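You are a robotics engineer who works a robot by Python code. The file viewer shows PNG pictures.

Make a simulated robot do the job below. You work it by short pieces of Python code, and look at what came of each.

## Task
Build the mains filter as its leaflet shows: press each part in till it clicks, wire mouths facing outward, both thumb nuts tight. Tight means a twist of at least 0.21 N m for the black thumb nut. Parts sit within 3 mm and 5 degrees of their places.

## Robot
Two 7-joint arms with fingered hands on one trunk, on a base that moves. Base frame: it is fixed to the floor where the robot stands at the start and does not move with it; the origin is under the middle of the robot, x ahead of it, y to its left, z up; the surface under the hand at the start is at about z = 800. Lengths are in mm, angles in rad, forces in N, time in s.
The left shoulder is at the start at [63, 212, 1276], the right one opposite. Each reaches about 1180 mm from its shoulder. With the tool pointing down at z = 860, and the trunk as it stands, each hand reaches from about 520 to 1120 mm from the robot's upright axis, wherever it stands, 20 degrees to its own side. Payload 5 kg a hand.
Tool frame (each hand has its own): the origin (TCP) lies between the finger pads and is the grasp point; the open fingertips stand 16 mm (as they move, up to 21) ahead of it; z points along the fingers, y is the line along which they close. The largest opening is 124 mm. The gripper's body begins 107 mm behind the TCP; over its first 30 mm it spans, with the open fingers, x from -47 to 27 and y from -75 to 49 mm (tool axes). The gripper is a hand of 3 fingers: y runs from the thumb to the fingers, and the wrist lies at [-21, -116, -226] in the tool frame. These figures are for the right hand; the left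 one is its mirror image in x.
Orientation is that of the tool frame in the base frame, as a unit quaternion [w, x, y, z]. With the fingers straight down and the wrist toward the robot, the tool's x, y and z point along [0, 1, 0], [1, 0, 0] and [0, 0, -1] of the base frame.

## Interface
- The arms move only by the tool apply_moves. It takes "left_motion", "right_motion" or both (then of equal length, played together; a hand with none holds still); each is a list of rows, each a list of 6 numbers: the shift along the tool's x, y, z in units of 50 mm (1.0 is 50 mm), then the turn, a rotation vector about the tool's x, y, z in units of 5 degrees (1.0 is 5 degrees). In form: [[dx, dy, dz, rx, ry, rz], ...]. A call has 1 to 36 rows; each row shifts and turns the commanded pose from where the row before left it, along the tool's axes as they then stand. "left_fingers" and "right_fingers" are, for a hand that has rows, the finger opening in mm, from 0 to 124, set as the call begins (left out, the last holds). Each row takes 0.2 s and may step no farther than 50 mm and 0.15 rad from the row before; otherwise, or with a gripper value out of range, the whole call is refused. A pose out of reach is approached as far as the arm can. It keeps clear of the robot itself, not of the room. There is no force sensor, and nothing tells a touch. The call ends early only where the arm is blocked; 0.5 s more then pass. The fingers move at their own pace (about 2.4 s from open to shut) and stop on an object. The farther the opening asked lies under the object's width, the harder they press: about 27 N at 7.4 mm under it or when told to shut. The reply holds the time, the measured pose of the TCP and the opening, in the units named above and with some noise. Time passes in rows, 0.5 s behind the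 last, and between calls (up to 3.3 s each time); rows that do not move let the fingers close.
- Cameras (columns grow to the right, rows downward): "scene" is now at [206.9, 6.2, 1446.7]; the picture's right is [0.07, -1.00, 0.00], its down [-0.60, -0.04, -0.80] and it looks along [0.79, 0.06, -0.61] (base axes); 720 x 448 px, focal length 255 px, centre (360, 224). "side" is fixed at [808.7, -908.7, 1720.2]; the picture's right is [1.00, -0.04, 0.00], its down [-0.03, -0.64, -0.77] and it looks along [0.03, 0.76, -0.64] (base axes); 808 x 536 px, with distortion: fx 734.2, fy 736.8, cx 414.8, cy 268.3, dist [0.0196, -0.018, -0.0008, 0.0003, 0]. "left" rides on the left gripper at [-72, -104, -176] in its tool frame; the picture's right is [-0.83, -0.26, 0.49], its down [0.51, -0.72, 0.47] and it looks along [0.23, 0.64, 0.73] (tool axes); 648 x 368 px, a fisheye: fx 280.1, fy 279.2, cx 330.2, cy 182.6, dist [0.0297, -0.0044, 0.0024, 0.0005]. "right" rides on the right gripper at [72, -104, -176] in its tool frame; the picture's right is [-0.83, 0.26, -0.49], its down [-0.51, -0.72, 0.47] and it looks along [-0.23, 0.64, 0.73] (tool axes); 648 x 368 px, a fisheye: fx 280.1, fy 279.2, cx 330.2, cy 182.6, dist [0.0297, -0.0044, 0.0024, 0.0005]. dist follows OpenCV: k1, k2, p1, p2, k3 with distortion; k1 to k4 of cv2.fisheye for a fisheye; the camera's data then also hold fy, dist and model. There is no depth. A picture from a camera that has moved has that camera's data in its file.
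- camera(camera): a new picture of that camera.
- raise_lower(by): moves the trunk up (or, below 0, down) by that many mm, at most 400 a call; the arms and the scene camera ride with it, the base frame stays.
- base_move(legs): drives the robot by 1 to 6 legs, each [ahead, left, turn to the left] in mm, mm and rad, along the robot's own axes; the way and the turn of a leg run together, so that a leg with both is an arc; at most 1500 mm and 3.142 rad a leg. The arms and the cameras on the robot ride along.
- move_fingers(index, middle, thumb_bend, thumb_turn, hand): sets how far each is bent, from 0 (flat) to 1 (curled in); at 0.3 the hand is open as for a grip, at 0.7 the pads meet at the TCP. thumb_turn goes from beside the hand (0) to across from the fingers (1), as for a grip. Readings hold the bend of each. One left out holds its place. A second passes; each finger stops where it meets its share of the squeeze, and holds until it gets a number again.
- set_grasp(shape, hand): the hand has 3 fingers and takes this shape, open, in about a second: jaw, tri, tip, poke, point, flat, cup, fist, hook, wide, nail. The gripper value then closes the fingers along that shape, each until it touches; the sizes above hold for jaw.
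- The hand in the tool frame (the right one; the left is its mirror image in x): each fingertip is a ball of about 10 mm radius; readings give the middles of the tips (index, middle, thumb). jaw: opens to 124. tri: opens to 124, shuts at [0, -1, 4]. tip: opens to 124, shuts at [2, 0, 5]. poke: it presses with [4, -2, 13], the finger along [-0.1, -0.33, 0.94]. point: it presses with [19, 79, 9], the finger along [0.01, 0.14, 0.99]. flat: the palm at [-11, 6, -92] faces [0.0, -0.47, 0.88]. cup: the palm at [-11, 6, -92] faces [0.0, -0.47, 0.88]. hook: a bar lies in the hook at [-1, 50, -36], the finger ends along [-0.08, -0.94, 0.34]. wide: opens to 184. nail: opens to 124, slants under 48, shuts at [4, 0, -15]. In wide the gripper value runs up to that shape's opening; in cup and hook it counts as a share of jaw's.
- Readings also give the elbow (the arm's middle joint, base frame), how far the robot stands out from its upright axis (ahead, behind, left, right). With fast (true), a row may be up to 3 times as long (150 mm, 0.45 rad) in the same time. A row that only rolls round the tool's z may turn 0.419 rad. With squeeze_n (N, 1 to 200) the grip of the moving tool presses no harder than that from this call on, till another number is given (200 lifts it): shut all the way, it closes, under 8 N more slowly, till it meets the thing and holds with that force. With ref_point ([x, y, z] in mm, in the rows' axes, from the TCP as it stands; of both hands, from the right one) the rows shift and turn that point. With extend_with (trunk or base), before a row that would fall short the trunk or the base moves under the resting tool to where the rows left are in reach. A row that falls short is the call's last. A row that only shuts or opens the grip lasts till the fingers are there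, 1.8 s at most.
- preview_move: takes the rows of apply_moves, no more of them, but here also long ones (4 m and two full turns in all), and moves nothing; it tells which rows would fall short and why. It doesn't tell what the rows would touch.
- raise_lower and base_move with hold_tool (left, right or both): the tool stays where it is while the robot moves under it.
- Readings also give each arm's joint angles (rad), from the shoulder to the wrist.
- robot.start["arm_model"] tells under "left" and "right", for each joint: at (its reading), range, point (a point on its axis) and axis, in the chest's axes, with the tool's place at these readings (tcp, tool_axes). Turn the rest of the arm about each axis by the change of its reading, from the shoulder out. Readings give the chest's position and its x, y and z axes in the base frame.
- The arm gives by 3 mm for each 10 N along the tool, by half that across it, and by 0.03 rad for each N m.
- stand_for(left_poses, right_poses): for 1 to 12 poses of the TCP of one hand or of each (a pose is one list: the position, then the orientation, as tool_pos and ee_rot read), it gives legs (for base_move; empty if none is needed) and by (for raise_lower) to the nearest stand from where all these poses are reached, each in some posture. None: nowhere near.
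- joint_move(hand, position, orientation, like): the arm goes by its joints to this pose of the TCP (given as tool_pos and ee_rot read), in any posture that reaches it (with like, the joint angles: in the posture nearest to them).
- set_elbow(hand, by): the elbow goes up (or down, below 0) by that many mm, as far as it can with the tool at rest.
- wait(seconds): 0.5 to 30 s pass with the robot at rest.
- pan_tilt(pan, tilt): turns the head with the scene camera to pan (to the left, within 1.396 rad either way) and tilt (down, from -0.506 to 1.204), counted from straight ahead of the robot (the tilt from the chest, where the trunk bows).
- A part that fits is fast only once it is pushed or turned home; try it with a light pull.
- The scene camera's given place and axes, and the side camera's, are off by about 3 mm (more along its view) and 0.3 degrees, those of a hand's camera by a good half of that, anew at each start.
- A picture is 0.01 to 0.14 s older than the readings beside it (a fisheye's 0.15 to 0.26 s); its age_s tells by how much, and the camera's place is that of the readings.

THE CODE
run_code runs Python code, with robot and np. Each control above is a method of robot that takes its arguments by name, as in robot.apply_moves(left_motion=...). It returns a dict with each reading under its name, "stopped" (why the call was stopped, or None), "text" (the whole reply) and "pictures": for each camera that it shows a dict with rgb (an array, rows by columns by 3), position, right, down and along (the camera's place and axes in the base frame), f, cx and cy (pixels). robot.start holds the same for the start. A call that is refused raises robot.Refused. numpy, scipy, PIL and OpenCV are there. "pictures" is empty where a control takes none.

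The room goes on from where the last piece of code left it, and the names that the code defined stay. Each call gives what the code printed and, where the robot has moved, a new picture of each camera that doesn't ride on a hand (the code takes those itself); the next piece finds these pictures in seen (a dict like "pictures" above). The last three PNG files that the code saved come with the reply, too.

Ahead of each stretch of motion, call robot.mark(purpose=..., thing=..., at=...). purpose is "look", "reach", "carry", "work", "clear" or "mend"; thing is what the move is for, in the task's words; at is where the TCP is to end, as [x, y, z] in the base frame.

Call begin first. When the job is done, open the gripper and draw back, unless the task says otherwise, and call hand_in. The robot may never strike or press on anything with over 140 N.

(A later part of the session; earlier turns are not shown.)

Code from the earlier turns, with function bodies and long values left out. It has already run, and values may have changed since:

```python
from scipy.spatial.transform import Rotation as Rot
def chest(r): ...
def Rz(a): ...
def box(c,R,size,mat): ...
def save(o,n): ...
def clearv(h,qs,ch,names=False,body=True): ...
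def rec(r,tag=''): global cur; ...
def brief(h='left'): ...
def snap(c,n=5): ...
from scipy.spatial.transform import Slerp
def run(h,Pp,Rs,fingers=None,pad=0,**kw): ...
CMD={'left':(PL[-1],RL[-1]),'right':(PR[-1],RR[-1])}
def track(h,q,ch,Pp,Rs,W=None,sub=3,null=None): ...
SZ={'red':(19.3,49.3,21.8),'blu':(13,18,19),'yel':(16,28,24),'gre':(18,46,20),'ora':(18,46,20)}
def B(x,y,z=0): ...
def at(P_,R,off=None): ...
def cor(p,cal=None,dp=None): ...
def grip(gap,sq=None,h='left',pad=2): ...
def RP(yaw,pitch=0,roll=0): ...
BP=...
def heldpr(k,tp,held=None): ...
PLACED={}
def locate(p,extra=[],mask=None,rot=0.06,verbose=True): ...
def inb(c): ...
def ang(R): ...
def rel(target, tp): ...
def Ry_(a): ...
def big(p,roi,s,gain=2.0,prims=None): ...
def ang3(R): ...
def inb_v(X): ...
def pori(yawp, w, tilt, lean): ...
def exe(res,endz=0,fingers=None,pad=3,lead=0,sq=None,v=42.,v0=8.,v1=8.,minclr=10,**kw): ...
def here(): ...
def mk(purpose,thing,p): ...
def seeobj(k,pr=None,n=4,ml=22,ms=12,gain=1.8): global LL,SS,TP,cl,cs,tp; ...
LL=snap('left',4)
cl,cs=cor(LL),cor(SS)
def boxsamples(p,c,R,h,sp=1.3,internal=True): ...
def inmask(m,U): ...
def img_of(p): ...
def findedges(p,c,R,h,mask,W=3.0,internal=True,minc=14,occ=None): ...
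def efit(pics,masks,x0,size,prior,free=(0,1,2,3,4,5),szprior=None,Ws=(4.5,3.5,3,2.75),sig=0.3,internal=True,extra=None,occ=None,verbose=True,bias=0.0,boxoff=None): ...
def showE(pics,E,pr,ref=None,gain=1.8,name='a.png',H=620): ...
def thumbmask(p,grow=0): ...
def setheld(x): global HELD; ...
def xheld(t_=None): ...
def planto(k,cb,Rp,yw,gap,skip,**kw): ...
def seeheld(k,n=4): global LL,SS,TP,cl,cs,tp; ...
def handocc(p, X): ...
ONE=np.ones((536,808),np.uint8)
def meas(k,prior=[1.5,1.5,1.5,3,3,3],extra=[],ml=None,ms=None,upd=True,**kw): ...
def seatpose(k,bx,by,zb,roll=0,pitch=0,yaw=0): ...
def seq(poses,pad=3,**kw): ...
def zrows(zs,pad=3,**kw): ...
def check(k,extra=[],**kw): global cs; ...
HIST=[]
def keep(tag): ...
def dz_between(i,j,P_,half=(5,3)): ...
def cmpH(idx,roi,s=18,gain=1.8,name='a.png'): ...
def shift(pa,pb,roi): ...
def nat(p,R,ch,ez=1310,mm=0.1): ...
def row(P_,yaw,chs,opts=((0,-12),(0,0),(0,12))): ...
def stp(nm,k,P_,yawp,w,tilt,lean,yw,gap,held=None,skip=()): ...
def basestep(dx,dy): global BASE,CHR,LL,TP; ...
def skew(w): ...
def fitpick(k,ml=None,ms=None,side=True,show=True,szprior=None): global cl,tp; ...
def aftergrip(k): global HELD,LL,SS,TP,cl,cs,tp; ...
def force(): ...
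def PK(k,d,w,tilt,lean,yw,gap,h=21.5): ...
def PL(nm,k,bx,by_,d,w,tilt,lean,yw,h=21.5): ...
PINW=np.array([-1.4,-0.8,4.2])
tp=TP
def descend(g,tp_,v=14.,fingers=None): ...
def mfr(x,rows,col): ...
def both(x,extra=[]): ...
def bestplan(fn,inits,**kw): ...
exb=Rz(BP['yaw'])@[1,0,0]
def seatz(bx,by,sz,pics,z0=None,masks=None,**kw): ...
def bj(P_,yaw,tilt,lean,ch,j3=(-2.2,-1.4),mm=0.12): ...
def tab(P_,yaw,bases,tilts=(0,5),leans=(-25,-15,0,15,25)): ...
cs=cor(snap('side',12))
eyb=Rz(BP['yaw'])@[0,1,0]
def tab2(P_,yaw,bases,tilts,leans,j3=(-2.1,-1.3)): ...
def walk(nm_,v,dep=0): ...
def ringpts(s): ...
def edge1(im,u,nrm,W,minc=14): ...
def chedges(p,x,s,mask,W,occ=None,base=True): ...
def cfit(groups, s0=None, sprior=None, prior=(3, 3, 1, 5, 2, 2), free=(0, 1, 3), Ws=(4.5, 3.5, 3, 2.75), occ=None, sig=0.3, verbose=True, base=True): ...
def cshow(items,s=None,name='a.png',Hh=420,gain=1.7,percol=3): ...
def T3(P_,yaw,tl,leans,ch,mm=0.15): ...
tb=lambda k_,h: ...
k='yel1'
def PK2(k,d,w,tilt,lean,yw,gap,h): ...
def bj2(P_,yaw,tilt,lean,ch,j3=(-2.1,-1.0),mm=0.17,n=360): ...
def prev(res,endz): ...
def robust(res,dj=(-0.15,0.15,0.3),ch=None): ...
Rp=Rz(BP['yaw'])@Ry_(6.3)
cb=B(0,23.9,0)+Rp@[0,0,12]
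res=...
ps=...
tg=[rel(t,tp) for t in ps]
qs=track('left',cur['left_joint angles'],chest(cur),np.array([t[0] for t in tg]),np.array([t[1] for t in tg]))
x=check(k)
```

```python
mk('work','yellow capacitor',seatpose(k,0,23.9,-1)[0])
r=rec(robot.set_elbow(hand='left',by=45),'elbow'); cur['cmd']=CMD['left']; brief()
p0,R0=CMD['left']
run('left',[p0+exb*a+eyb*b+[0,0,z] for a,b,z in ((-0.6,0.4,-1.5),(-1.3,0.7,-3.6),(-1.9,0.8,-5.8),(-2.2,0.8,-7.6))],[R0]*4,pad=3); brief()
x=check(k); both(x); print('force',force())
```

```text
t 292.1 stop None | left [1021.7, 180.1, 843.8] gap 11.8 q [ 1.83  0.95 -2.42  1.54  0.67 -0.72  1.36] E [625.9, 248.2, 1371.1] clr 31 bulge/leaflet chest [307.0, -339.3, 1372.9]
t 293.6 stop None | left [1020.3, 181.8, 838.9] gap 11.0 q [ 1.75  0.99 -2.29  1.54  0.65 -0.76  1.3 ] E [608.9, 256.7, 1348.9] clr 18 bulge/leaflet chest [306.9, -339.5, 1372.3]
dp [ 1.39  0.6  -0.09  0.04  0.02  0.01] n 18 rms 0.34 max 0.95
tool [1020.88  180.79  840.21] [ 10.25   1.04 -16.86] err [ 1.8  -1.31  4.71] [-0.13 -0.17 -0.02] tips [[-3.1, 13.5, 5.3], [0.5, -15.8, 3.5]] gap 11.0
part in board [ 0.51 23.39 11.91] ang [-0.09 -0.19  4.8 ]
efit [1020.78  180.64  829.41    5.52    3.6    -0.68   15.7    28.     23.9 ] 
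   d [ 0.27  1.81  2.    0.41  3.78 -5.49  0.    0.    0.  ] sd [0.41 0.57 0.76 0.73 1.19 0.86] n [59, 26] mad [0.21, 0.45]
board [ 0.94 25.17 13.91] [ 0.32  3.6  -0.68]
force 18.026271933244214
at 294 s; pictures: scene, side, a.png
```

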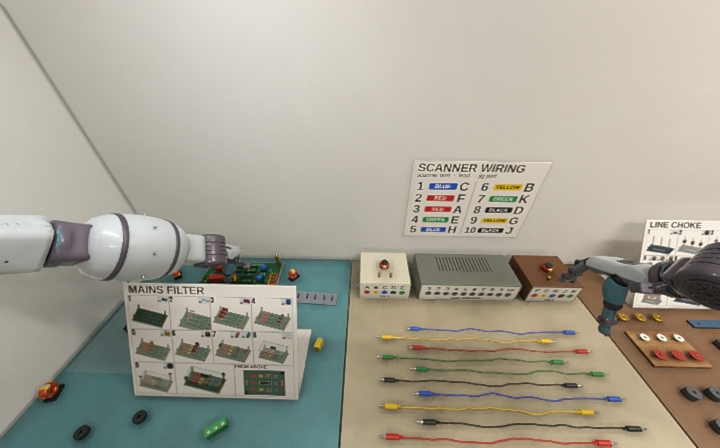

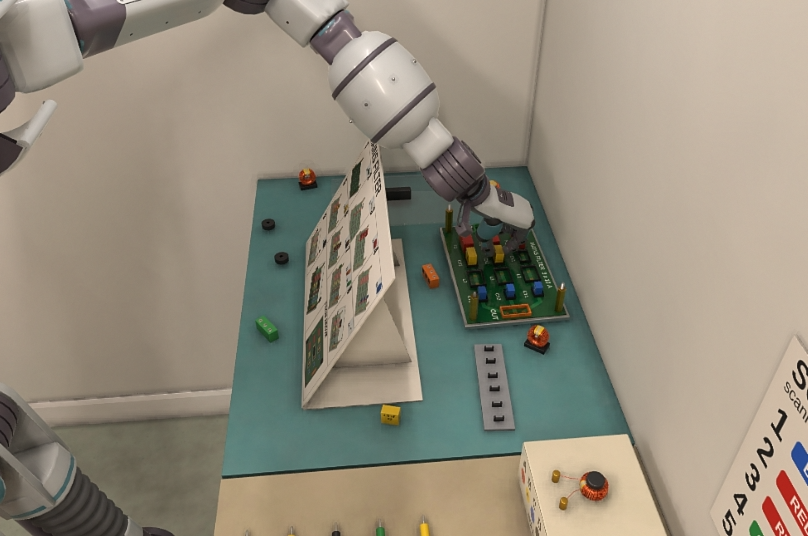

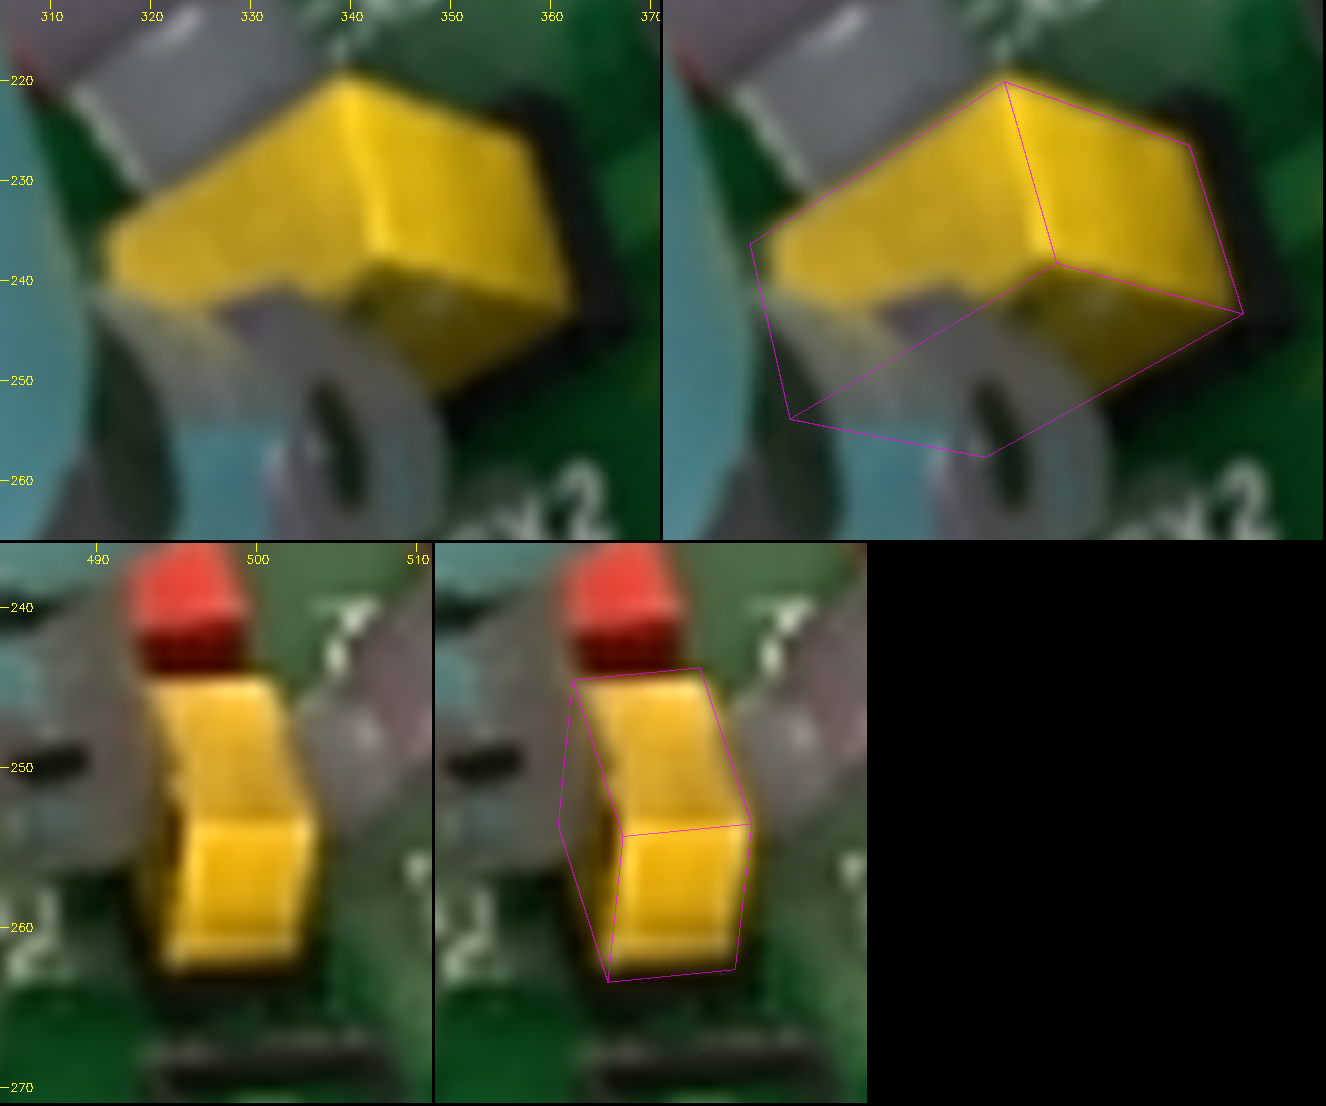

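```python
zrows([-2,-4.2,-6]); brief()
x=check(k); print('force',force()); i0=keep('yel1 pressed'); both(x)
S1=cor(HIST[i0][1])
for bx in (-52,0):
    x_,E,sd=seatz(bx,23.7,SZ['yel'],[S1]); print(bx,inb(x_[:3]),sd[2],len(E[0]))
save(big(S1,(460,236,512,270),18,prims=[box(B(bx,23.7,12),Rz(BP['yaw']),SZ['yel'],'y') for bx in(-52,0)]),'b.png')
```

```text
t 294.9 stop None | left [1019.3, 181.4, 836.9] gap 11.3 q [ 1.68  1.02 -2.18  1.54  0.64 -0.79  1.25] E [602.4, 264.1, 1331.6] clr 10 bulge/leaflet chest [306.7, -340.9, 1372.2]
dp [1.61 1.22 1.05 0.03 0.02 0.04] n 18 rms 0.35 max 1.01
tool [1020.63  180.01  837.45] [ 10.3    0.9  -16.92] err [ 1.55 -2.08  7.95] [-0.08 -0.32 -0.08] tips [[-3.1, 13.5, 5.3], [2.3, -15.6, 3.1]] gap 11.3
part in board [ 0.22 22.66  9.15] ang [-0.05 -0.1   4.67]
efit [1020.98  181.61  828.32    5.28    1.94   -2.09   15.7    28.     23.9 ] 
   d [ 0.69  3.53  3.67  0.12  2.05 -6.75  0.    0.    0.  ] sd [0.43 0.6  0.77 0.81 0.88 0.87] n [68, 21] mad [0.24, 0.4]
board [ 1.23 26.11 12.82] [ 0.07  1.94 -2.09]
force 28.831528284379907
-52 [-52.    23.7   14.26] 0.6472086819856431 25
0 [-0.01 23.71 14.45] 0.7749092186840222 23
at 295 s; pictures: scene, side, a.png, b.png
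```

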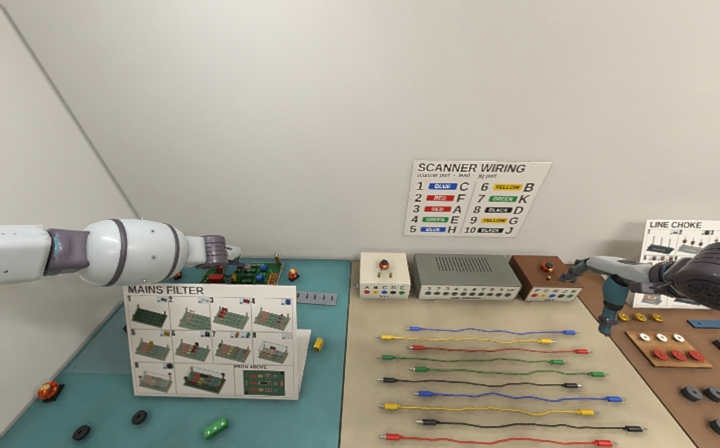

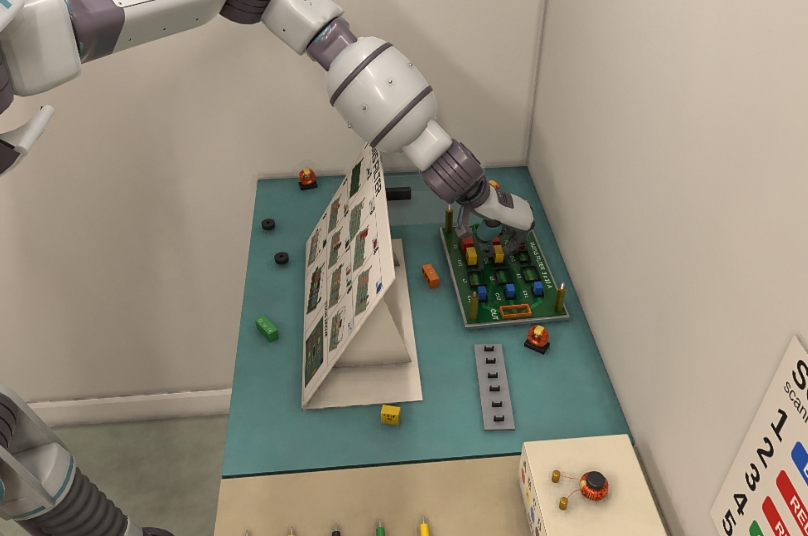

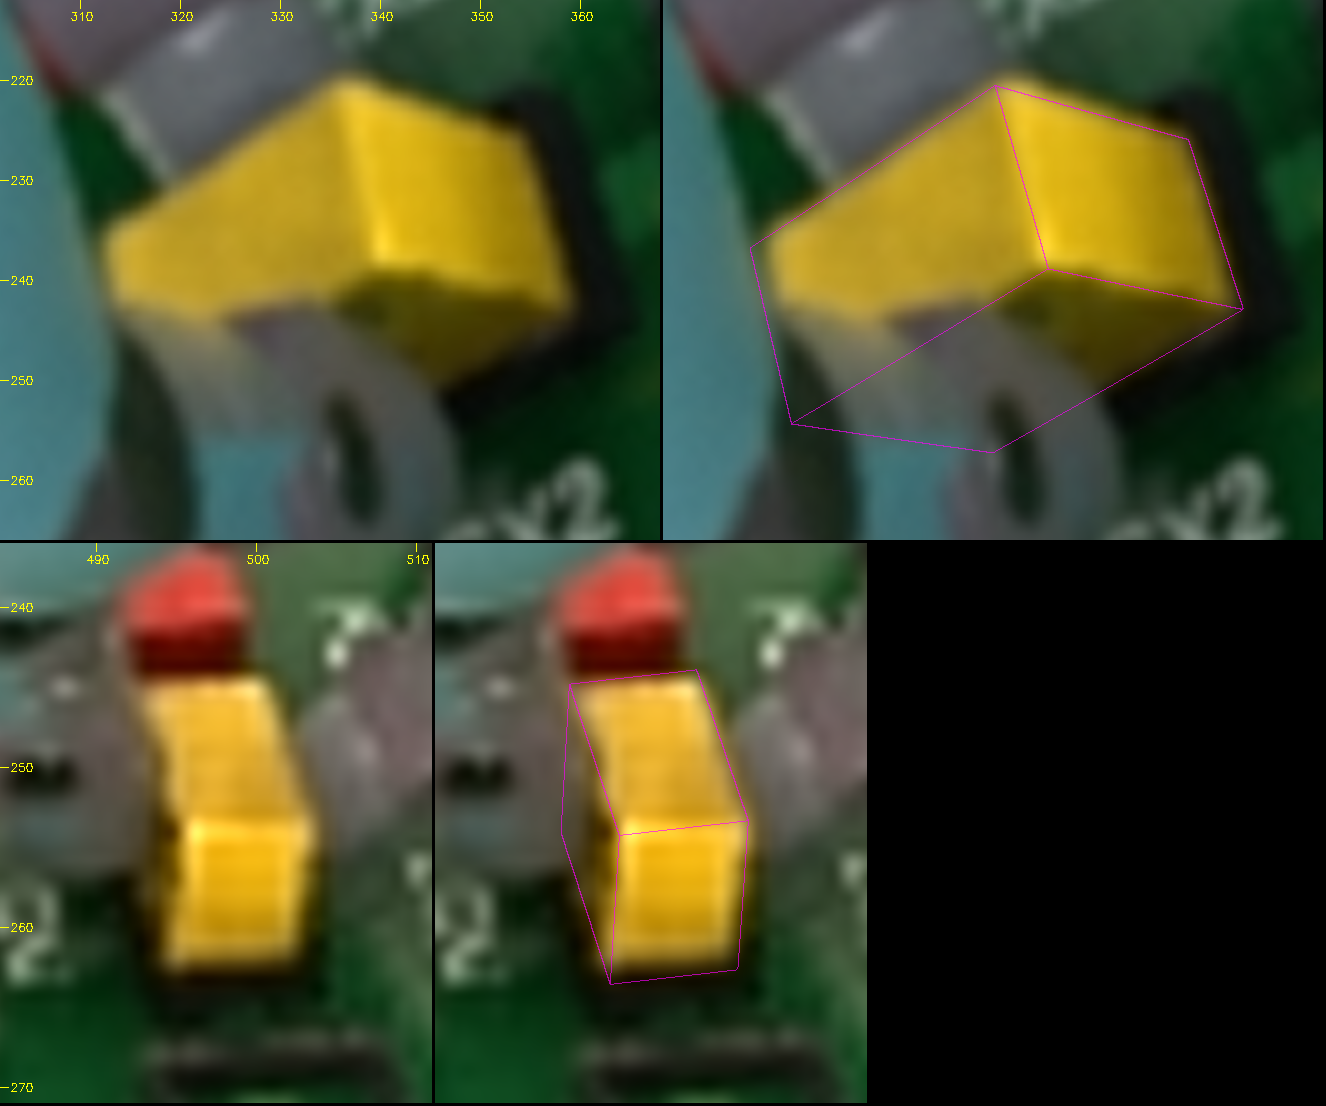

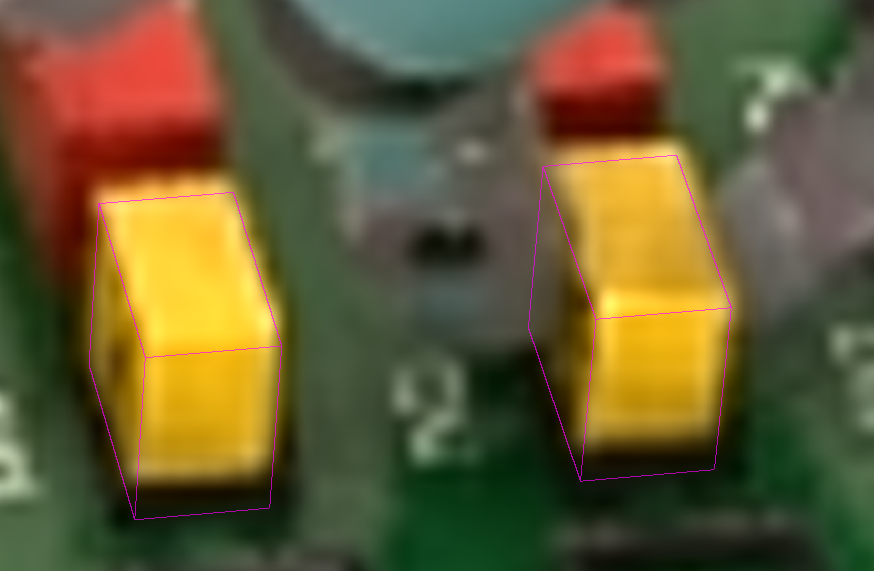

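```python
p0,R0=CMD['left']
run('left',[p0+exb*a+[0,0,z] for a,z in ((0.2,2.5),(0.5,6),(0.8,9.2),(0.8,11.6),(0.8,12.8))],[R0]*5,pad=3); brief()
x=check(k); print('force',force()); i1=keep('yel1 pulled'); print(dz_between(i0,i1,B(0,37,25),half=(3,2)))
S1=cor(HIST[i1][1])
for bx in (-52,0):
    x_,E,sd=seatz(bx,23.7,SZ['yel'],[S1]); print(bx,inb(x_[:3]),sd[2],len(E[0]))
cmpH([i0,i1],(486,238,512,266))
```

```text
t 296.6 stop None | left [1020.0, 181.6, 839.4] gap 10.3 q [ 1.64  1.03 -2.12  1.55  0.64 -0.81  1.21] E [591.7, 270.4, 1325.8] clr 9 bulge/leaflet chest [309.1, -339.5, 1372.3]
dp [ 1.57  0.36 -0.05  0.02  0.02  0.04] n 18 rms 0.35 max 0.92
tool [1020.8   180.82  840.1 ] [ 10.2    1.2  -16.83] err [ 0.92 -1.34 -2.2 ] [-0.18 -0.01  0.01] tips [[-3.1, 13.5, 5.3], [0.8, -15.7, 3.0]] gap 10.3
part in board [ 0.39 23.43 11.81] ang [-0.15 -0.23  4.96]
efit [1020.73  180.88  829.35    5.23    0.93   -0.59   15.7    28.     23.9 ] 
   d [ 0.34  2.03  2.03  0.18  1.16 -5.55  0.    0.    0.  ] sd [0.41 0.56 0.75 0.72 1.19 0.86] n [70, 25] mad [0.2, 0.39]
board [ 0.91 25.42 13.84] [ 0.03  0.93 -0.59]
force -4.988859388289484
[0.7  0.56]
-52 [-52.    23.7   14.19] 0.6518697994637702 25
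0 [-0.01 23.71 15.11] 0.8570573196863281 24
at 297 s; pictures: scene, side, a.png
```

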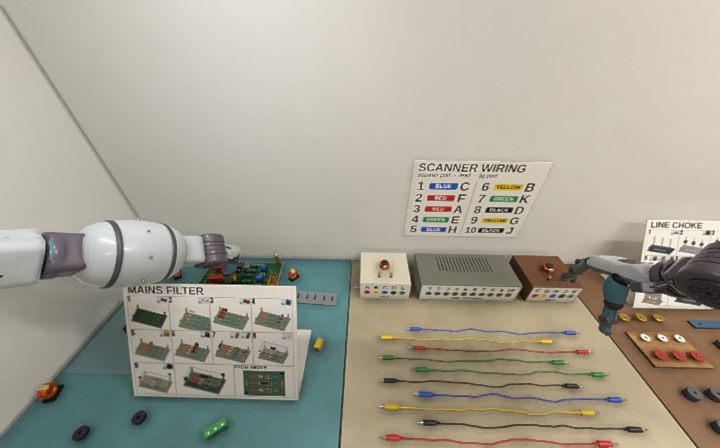

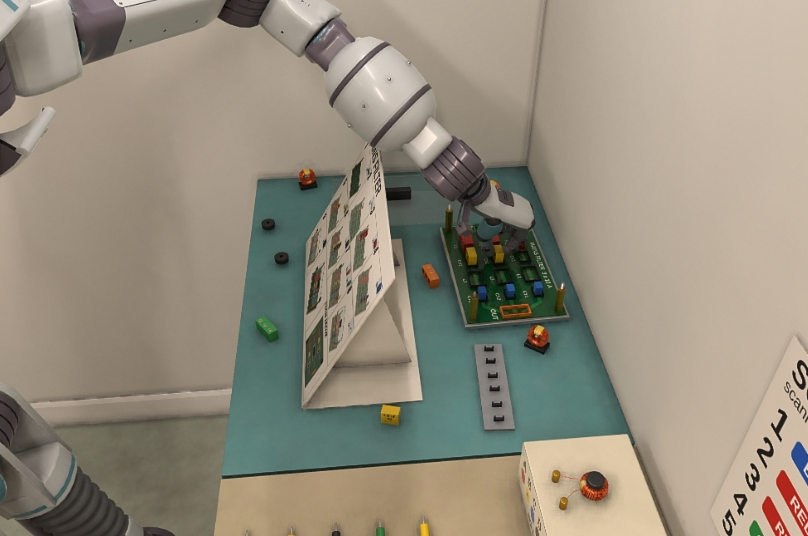

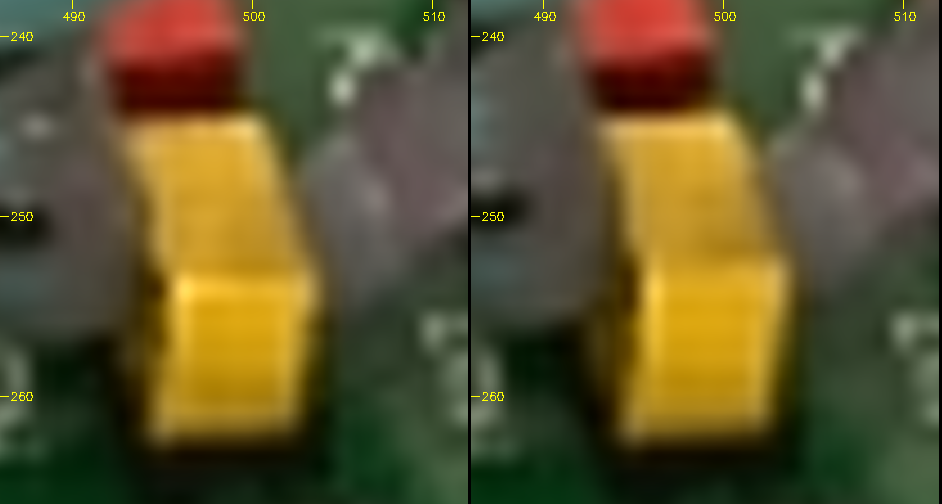

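```python
zrows([0.8]); brief()
x=check(k); print('force',force()); i2=keep('yel1 pulled2'); print(dz_between(i0,i2,B(0,37,25),half=(3,2)),dz_between(i1,i2,B(0,37,25),half=(3,2)),dz_between(i1,i2,B(0,10,25),half=(3,2)))
S1=cor(HIST[i2][1])
for bx in (-52,0):
    x_,E,sd=seatz(bx,23.7,SZ['yel'],[S1]); print(bx,inb(x_[:3]),sd[2],len(E[0]))
cmpH([i0,i1,i2],(486,238,512,266))
```

```text
t 297.5 stop None | left [1020.3, 182.1, 840.9] gap 9.6 q [ 1.64  1.04 -2.11  1.55  0.64 -0.81  1.21] E [591.7, 270.4, 1325.8] clr 9 bulge/leaflet chest [309.0, -339.4, 1372.3]
dp [ 1.62  0.48 -0.06  0.03  0.02  0.03] n 18 rms 0.35 max 0.93
tool [1020.67  181.08  840.63] [ 10.25   1.22 -16.86] err [ 0.79 -1.09 -2.48] [-0.14  0.   -0.02] tips [[-3.1, 13.5, 5.3], [0.8, -15.7, 3.0]] gap 9.6
part in board [ 0.28 23.7  12.33] ang [-0.1  -0.2   4.98]
efit [1020.52  180.64  829.83    5.51    0.13    0.15   15.7    28.     23.9 ] 
   d [ 0.26  1.53  1.99  0.4   0.33 -4.83  0.    0.    0.  ] sd [0.4  0.54 0.73 0.74 1.18 0.83] n [71, 25] mad [0.18, 0.37]
board [ 0.68 25.2  14.32] [0.3  0.13 0.15]
force -5.910291013747535
[0.67 0.69] [-0.04  0.13] [0.21 0.18]
-52 [-52.   23.7  14.1] 0.6463817059640735 25
0 [-0.01 23.71 15.42] 0.8607333096879336 24
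at 298 s; pictures: scene, side, a.png
```

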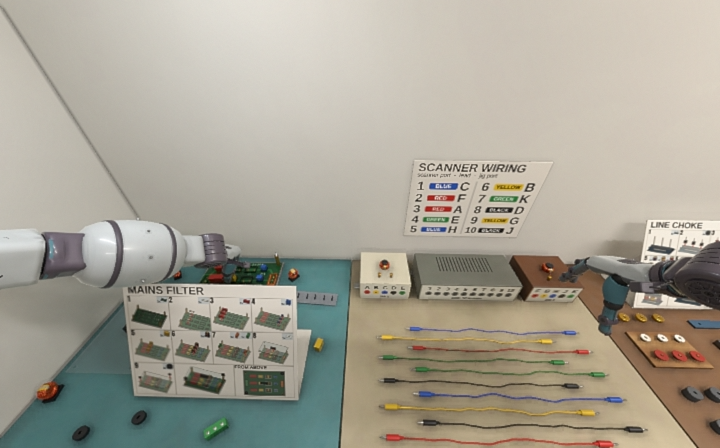

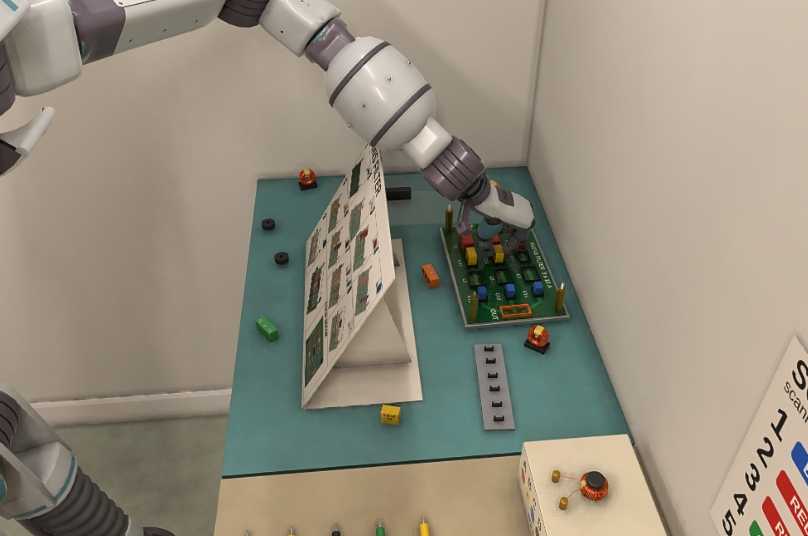

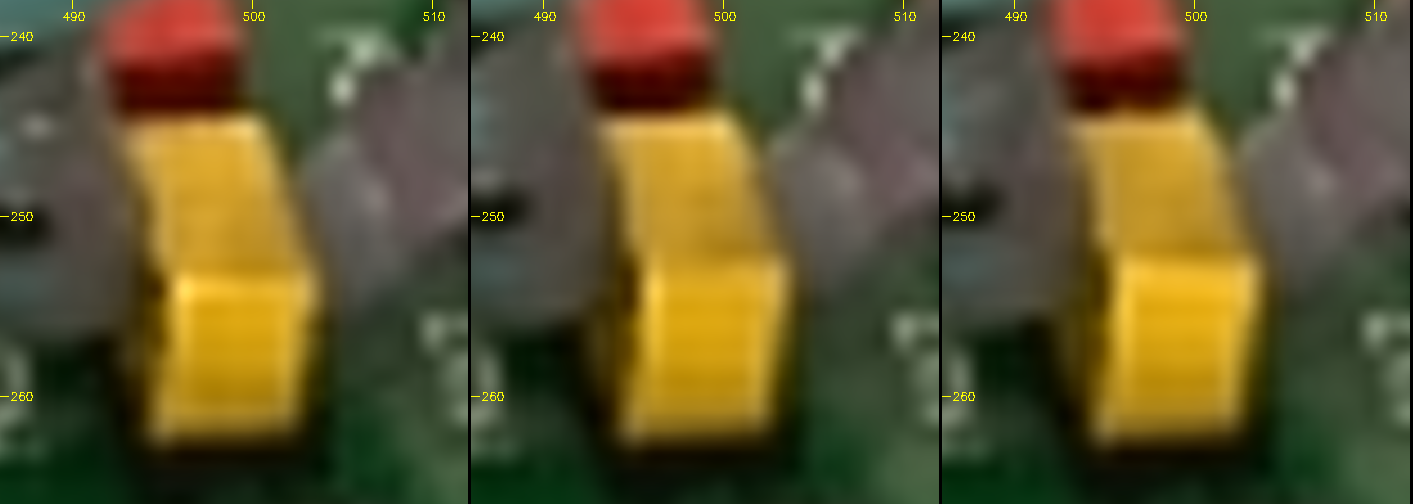

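```python
zrows([-1.4,-2.6]); brief()
x=check(k); print('force',force()); i3=keep('yel1 relaxed'); print(dz_between(i0,i3,B(0,37,25),half=(3,2)),dz_between(i2,i3,B(0,37,25),half=(3,2)),dz_between(i2,i3,B(0,10,25),half=(3,2)))
S1=cor(HIST[i3][1])
for bx in (-52,0):
    x_,E,sd=seatz(bx,23.7,SZ['yel'],[S1]); print(bx,inb(x_[:3]),sd[2],len(E[0]))
cmpH([i0,i2,i3],(486,238,512,266))
```

```text
t 298.6 stop None | left [1020.1, 180.9, 838.5] gap 9.5 q [ 1.64  1.03 -2.11  1.55  0.64 -0.81  1.21] E [595.3, 268.7, 1324.1] clr 9 bulge/leaflet chest [308.5, -339.8, 1372.5]
dp [0.68 0.67 0.67 0.05 0.02 0.03] n 18 rms 0.36 max 0.97
tool [1020.67  180.8   840.14] [ 10.33   1.24 -16.91] err [ 0.79 -1.36 -0.36] [-0.05  0.02 -0.07] tips [[-3.1, 13.5, 5.3], [0.8, -15.7, 3.0]] gap 9.5
part in board [ 0.25 23.44 11.84] ang [-0.02 -0.15  5.  ]
efit [1020.66  180.61  829.88    5.21    0.06    0.72   15.7    28.     23.9 ] 
   d [ 0.41  1.75  2.53  0.03  0.21 -4.28  0.    0.    0.  ] sd [0.39 0.53 0.72 0.71 1.09 0.8 ] n [72, 25] mad [0.14, 0.32]
board [ 0.82 25.14 14.38] [0.01 0.06 0.72]
force 1.1359651200511205
[0.74 0.8 ] [-0.02  0.09] [ 0.2  -0.04]
-52 [-52.    23.7   14.11] 0.6455057266510474 25
0 [-0.01 23.71 16.12] 0.8690744827716684 23
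at 299 s; pictures: scene, side, a.png
```

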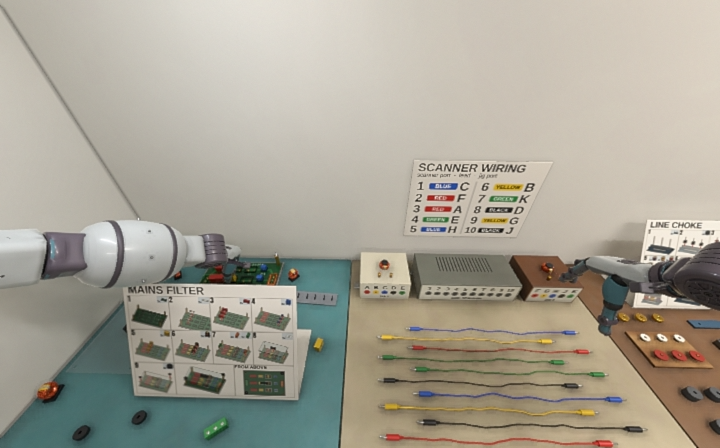

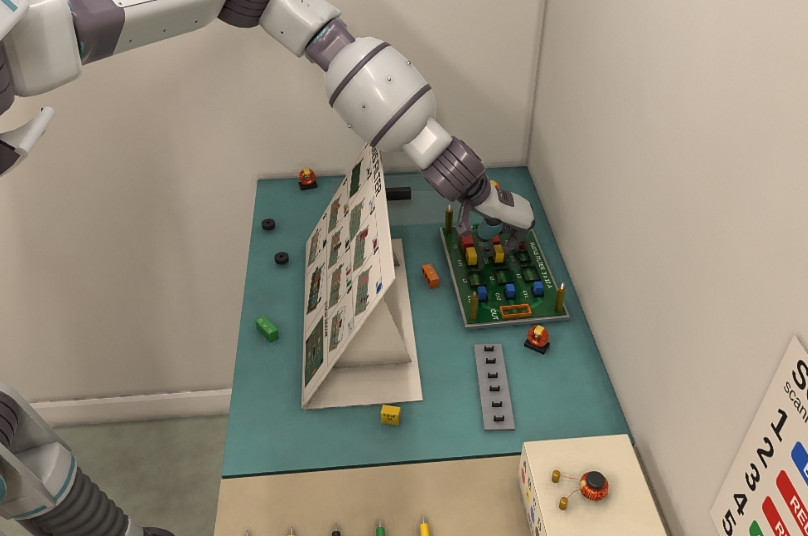

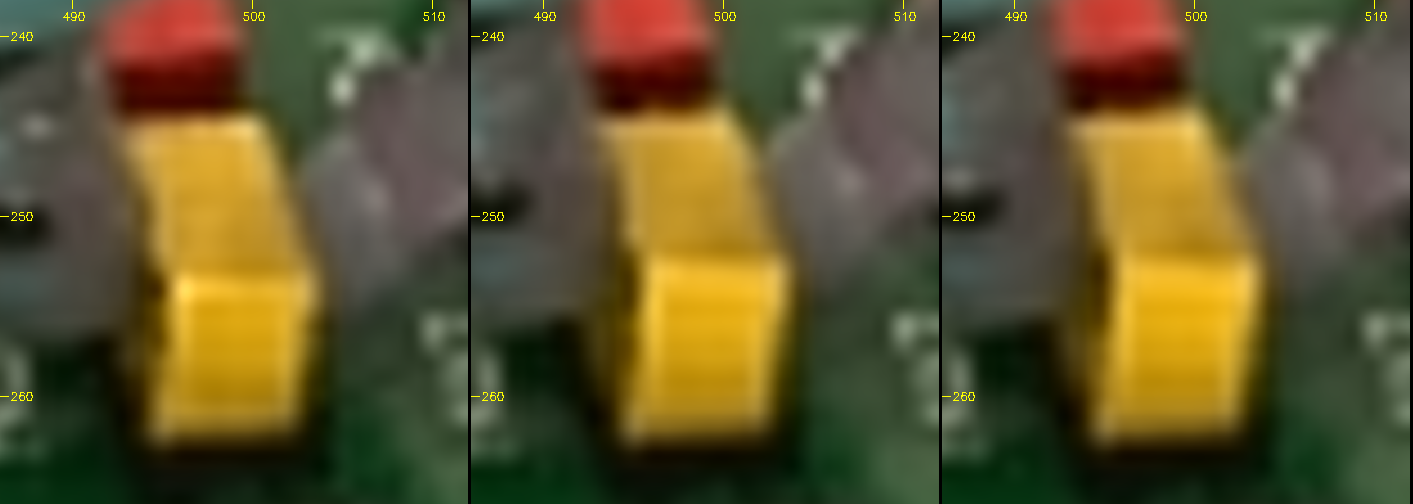

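```python
_bs=boxsamples
def topfit(bx,by,wl,ztop,pics,masks,prior=(0.5,0.5,3,0.7,0.7,0.7),hh=14.,**kw):
    global boxsamples
    boxsamples=lambda p,c,R,h,sp=1.3,internal=True:[s_ for s_ in _bs(p,c,R,h,sp,internal) if s_[0][2]>-0.999]
    try: x,E,sd=efit(pics,masks,np.r_[B(bx,by,ztop-hh/2),BP['yaw'],0,0],[wl[0],wl[1],hh],prior,occ=handocc,verbose=False,**kw)
    finally: boxsamples=_bs
    t=inb(x[:3]+RP(*x[3:6])@[0,0,hh/2]); print('top',t,'ang',ang(RP(*x[3:6])),'sd',sd[:3],[len(e) for e in E]); return x,E
LLb=snap('left',10); locate(LLb,extra=heldpr(k,tp),verbose=False); clb=cor(LLb); S1=cor(snap('side',16))
save(big(clb,(250,150,480,368),4,gain=1.6),'b.png')
xa,Ea=topfit(0,23.9,SZ['yel'][:2],26,[clb,S1],[thumbmask(LLb),ONE])
xb_,Eb=topfit(-52,23.9,SZ['yel'][:2],26,[clb,S1],[thumbmask(LLb),ONE])
for i in (i0,i1,i2,i3):
    h=HIST[i]; print(h[0],end=' '); topfit(0,23.9,SZ['yel'][:2],26,[cor(h[2]),cor(h[1])],[thumbmask(h[2]),ONE])
for h in HIST:
    if h[0].startswith('yel3'): print(h[0],end=' '); tp_=tp; tp=h[3]; topfit(-52,23.9,SZ['yel'][:2],26,[cor(h[2]),cor(h[1])],[thumbmask(h[2]),ONE]); tp=tp_
showE([clb,S1],Ea,[box(xa[:3],RP(*xa[3:6]),xa[6:],'p')])
```

```text
top [ 0.08 23.91 27.44] ang [-0.08 -0.09  0.06] sd [0.28 0.39 0.49] [41, 11]
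top [-52.08  23.73  26.38] ang [-0.59  0.17 -0.11] sd [0.12 0.43 0.47] [84, 12]
yel1 pressed top [-0.1  23.92 26.06] ang [-0.25 -0.1   0.02] sd [0.28 0.39 0.48] [39, 10]
yel1 pulled top [ 0.02 23.88 26.82] ang [-0.25 -0.05  0.02] sd [0.28 0.39 0.49] [38, 11]
yel1 pulled2 top [-0.02 23.97 27.18] ang [-0.01 -0.21  0.04] sd [0.28 0.39 0.5 ] [37, 11]
yel1 relaxed top [ 0.09 23.9  27.42] ang [-0.08 -0.09  0.07] sd [0.28 0.39 0.49] [41, 11]
yel3 pressed top [-52.19  23.81  24.87] ang [ 0.18  0.13 -0.05] sd [0.4  0.25 0.73] [29, 3]
yel3 pulled top [-52.26  23.69  24.94] ang [-0.    0.02 -0.03] sd [0.37 0.26 0.69] [29, 4]
yel3 pulled2 top [-52.27  23.71  24.73] ang [ 0.14  0.07 -0.08] sd [0.36 0.26 0.66] [29, 4]
at 299 s; pictures: b.png, a.png
```

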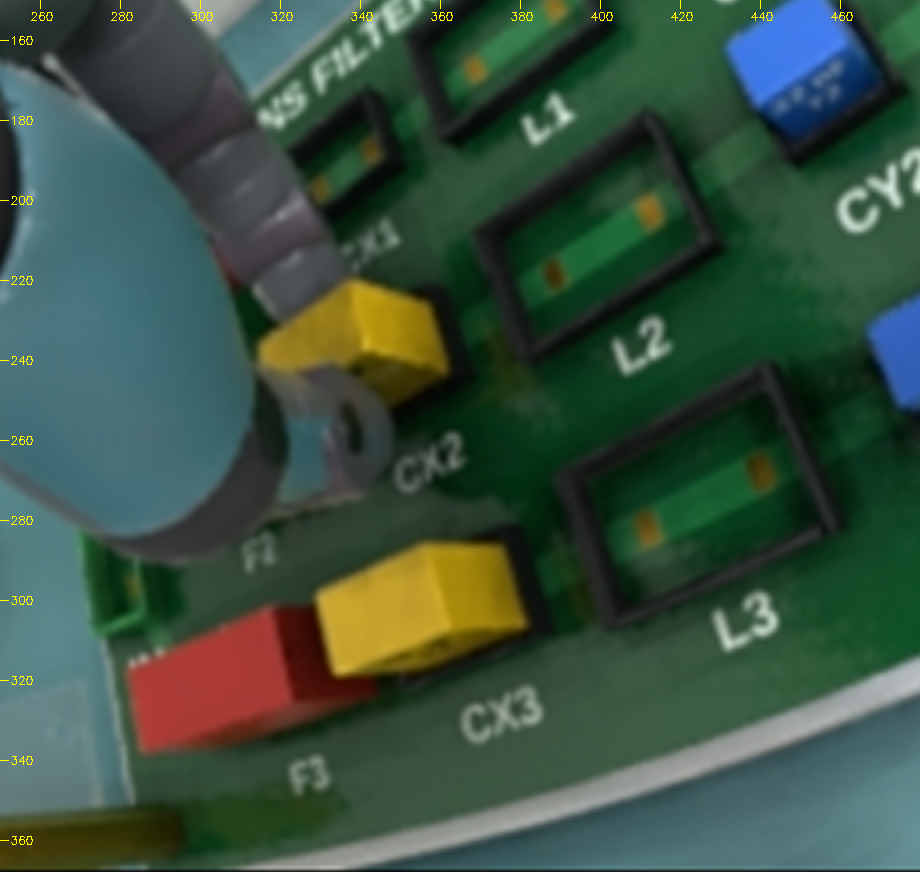

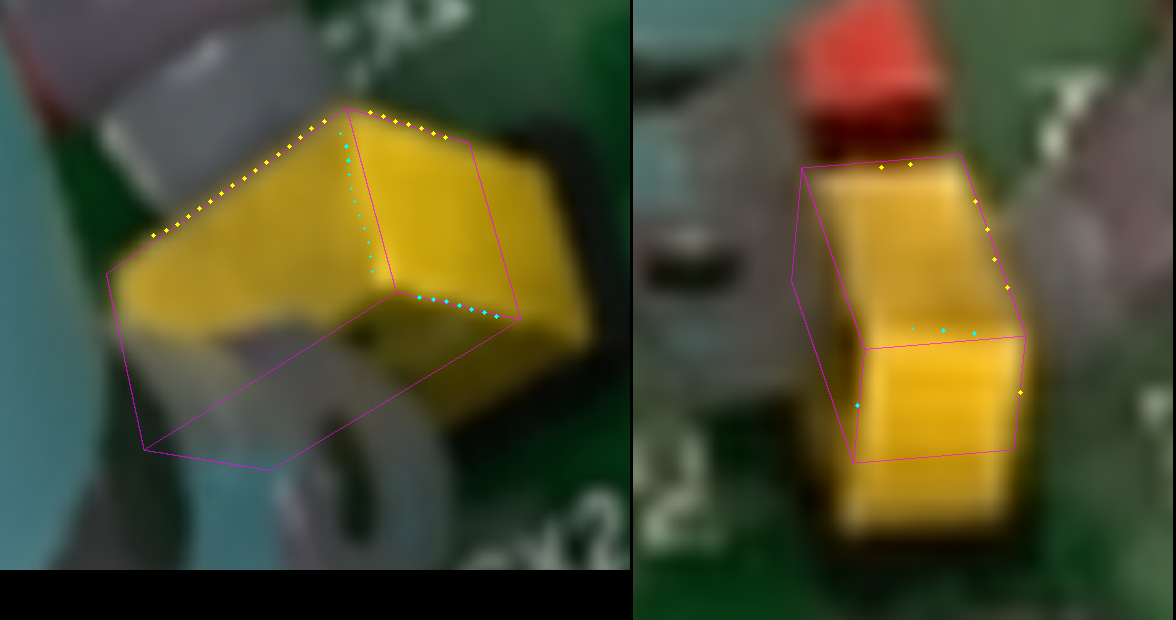

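```python
SZ['yel']=np.array([15.7,28,25.7]); PLACED['CX3']=[box(B(-52,23.9,12.9),Rz(BP['yaw']),SZ['yel'],'yel')]
cpart=B(0,23.85,27.3-12.85)
g=at(B(0,23.85,27.3-4.2),pori(BP['yaw'],15.7,2,-7),PINW); print(g[0],ang3(g[1]),'now',tp[0],ang3(tp[1]))
free_=np.array([0.1,-0.8,-0.4]); p0,R0=CMD['left']; t=rel(g,tp); t=(g[0]-free_,t[1])
Sl=Slerp([0,1],Rot.from_matrix([R0,t[1]])); fr=[0.03,0.3,0.7,1]; pin0=p0+R0@PINW; pin1=t[0]+t[1]@PINW
Rs=Sl(fr).as_matrix(); Pp=[pin0+(pin1-pin0)*f_-R_@PINW for f_,R_ in zip(fr,Rs)]
qs=track('left',cur['left_joint angles'],chest(cur),np.array(Pp),Rs); print(clearv('left',qs,chest(cur)).round(0),qs[-1],np.array(Pp)-p0)
```

```text
[1020.71  180.25  842.92] [ 9.72  1.44 -7.14] now [1020.67  180.8   840.14] [ 10.33   1.24 -16.91]
[11. 12. 14. 15.] [ 1.64  1.09 -2.1   1.52  0.77 -0.64  1.15] [[ 0.02 -0.03  0.09]
 [ 0.22 -0.33  0.86]
 [ 0.51 -0.78  1.99]
 [ 0.73 -1.11  2.82]]
at 299 s; pictures: none, as the robot has not moved
```

```python
mk('mend','yellow capacitor',g[0])
run('left',[Pp[0]]+Pp,np.r_[[Rs[0]],Rs],fingers=22,pad=1); grip(0,sq=14,pad=1); brief()
seeheld(None); HELD=(tp[1].T@(cpart-tp[0]),tp[1].T@Rz(BP['yaw'])); print(HELD[0])
zrows([2,5,7.5,8.5]); brief(); YAW=10
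x=check(k); both(x)
```

```text
t 301.9 stop None | left [1018.7, 181.2, 841.4] gap 13.5 q [ 1.63  1.09 -2.09  1.52  0.76 -0.64  1.14] E [573.1, 285.0, 1325.9] clr 13 bulge/leaflet chest [308.5, -339.6, 1372.4]
dp [ 1.06  0.4   0.5  -0.    0.01  0.02] n 20 rms 0.30 max 0.83
tool [1020.72  180.71  842.25] [ 9.56  1.64 -7.18] err [ 0.11 -0.34 -1.07] [-0.21  0.21 -0.11] tips [[-3.5, 15.0, 4.2], [0.8, -15.7, 2.9]] gap 13.5
[-2.85 -0.64 12.06]
t 303.6 stop None | left [1020.1, 181.3, 849.7] gap 13.3 q [ 1.64  1.09 -2.08  1.53  0.78 -0.65  1.13] E [571.6, 284.0, 1327.5] clr 20 bulge/leaflet chest [308.2, -339.7, 1372.4]
dp [ 3.38  0.45 -0.25  0.02  0.02 -0.02] n 20 rms 0.33 max 0.96
tool [1022.39  180.45  850.79] [ 9.52  1.54 -7.25] err [ 1.78 -0.6  -1.03] [-0.26  0.11 -0.18] tips [[-3.5, 15.0, 4.2], [0.8, -15.7, 2.9]] gap 13.3
part in board [ 1.66 23.45 22.99] ang [-0.04  0.08 -0.1 ]
efit [1021.4   179.42  838.72    4.27   -1.32    1.57   15.7    28.     25.7 ] 
   d [-0.24  0.42  0.23 -0.89 -1.4   1.66  0.    0.    0.  ] sd [0.35 0.36 0.66 0.73 0.86 0.78] n [71, 28] mad [0.14, 0.29]
board [ 1.45 23.9  23.22] [-0.94 -1.32  1.57]
at 304 s; pictures: scene, side, a.png
```

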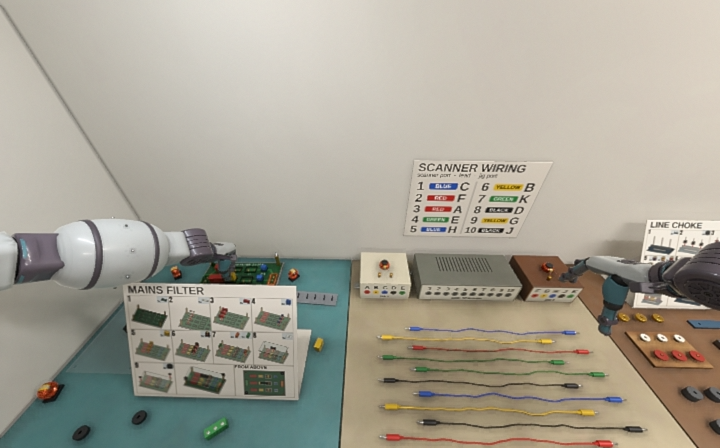

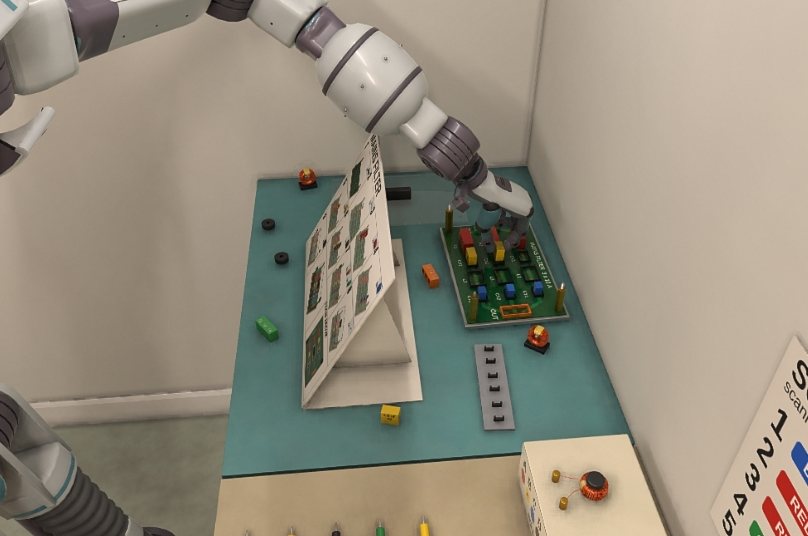

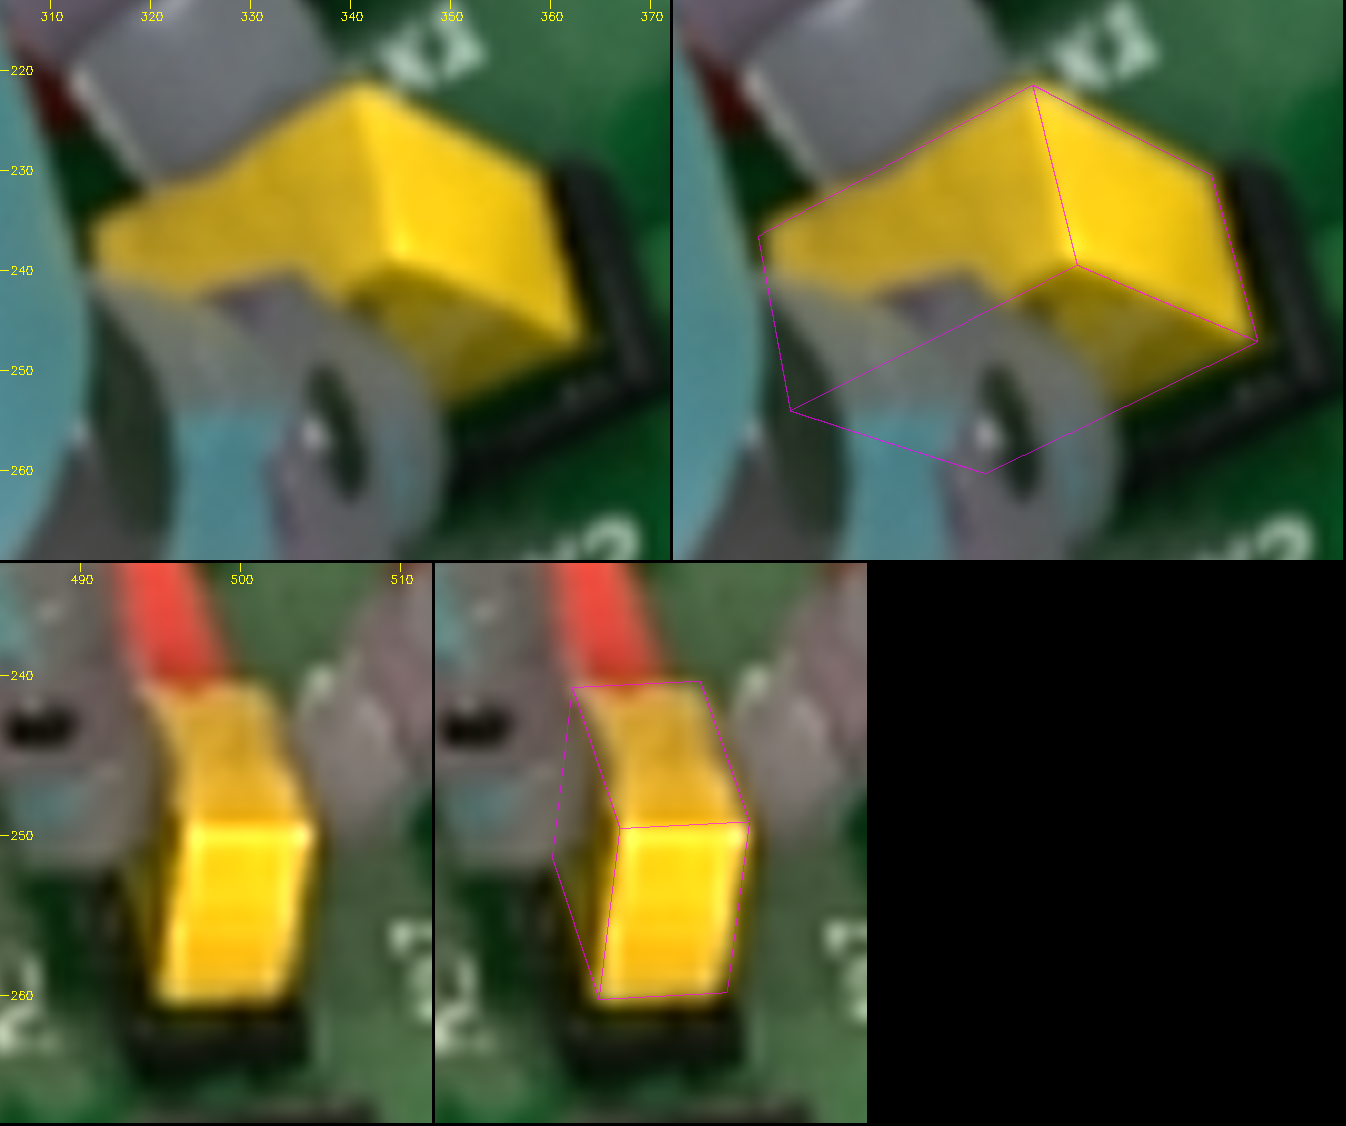

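```python
setheld(x); FREE=-0.7
mk('mend','yellow capacitor',seatpose(k,0,23.85,0)[0])
seq([seatpose(k,bx,23.85,z,roll=1.6,pitch=-0.5) for bx,z in ((0.2,8.6),(0,6.4),(0,4.2),(0,2.4))]); brief()
x=check(k); print('force',force()); _=topfit(0,23.9,SZ['yel'][:2],30,[cl,cs],[thumbmask(LL),ONE],prior=(1,1,3,2,2,2)); both(x)
```

```text
held [-2.37 -0.82 11.89] board [ 1.45 23.9  23.22] [-0.94 -1.32  1.57]
t 305.0 stop None | left [1019.9, 179.5, 844.4] gap 13.8 q [ 1.63  1.09 -2.07  1.53  0.75 -0.67  1.16] E [574.6, 283.4, 1327.5] clr 15 bulge/leaflet chest [308.0, -340.0, 1372.4]
dp [ 1.56 -0.31 -0.52 -0.    0.02 -0.06] n 19 rms 0.26 max 0.82
tool [1020.58  179.47  845.73] [10.59  1.4  -7.78] err [ 1.06 -1.38  1.87] [-0.14  0.02  0.11] tips [[-3.5, 15.0, 4.2], [0.9, -14.4, 3.2]] gap 13.8
part in board [-0.4  23.19 18.15] ang [ 0.12 -0.79  1.47]
efit [1020.35  179.46  833.63    4.21   -0.01    0.95   15.7    28.     25.7 ] 
   d [ 0.72  0.91 -0.02 -1.12  0.77 -0.52  0.    0.    0.  ] sd [0.35 0.39 0.69 0.8  1.01 0.79] n [63, 27] mad [0.19, 0.23]
board [ 0.41 24.03 18.13] [-1.   -0.01  0.95]
force 8.574329480154804
top [ 0.51 23.93 30.83] ang [-0.55 -0.8   0.41] sd [0.52 0.59 0.96] [33, 12]
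at 305 s; pictures: scene, side, a.png
```

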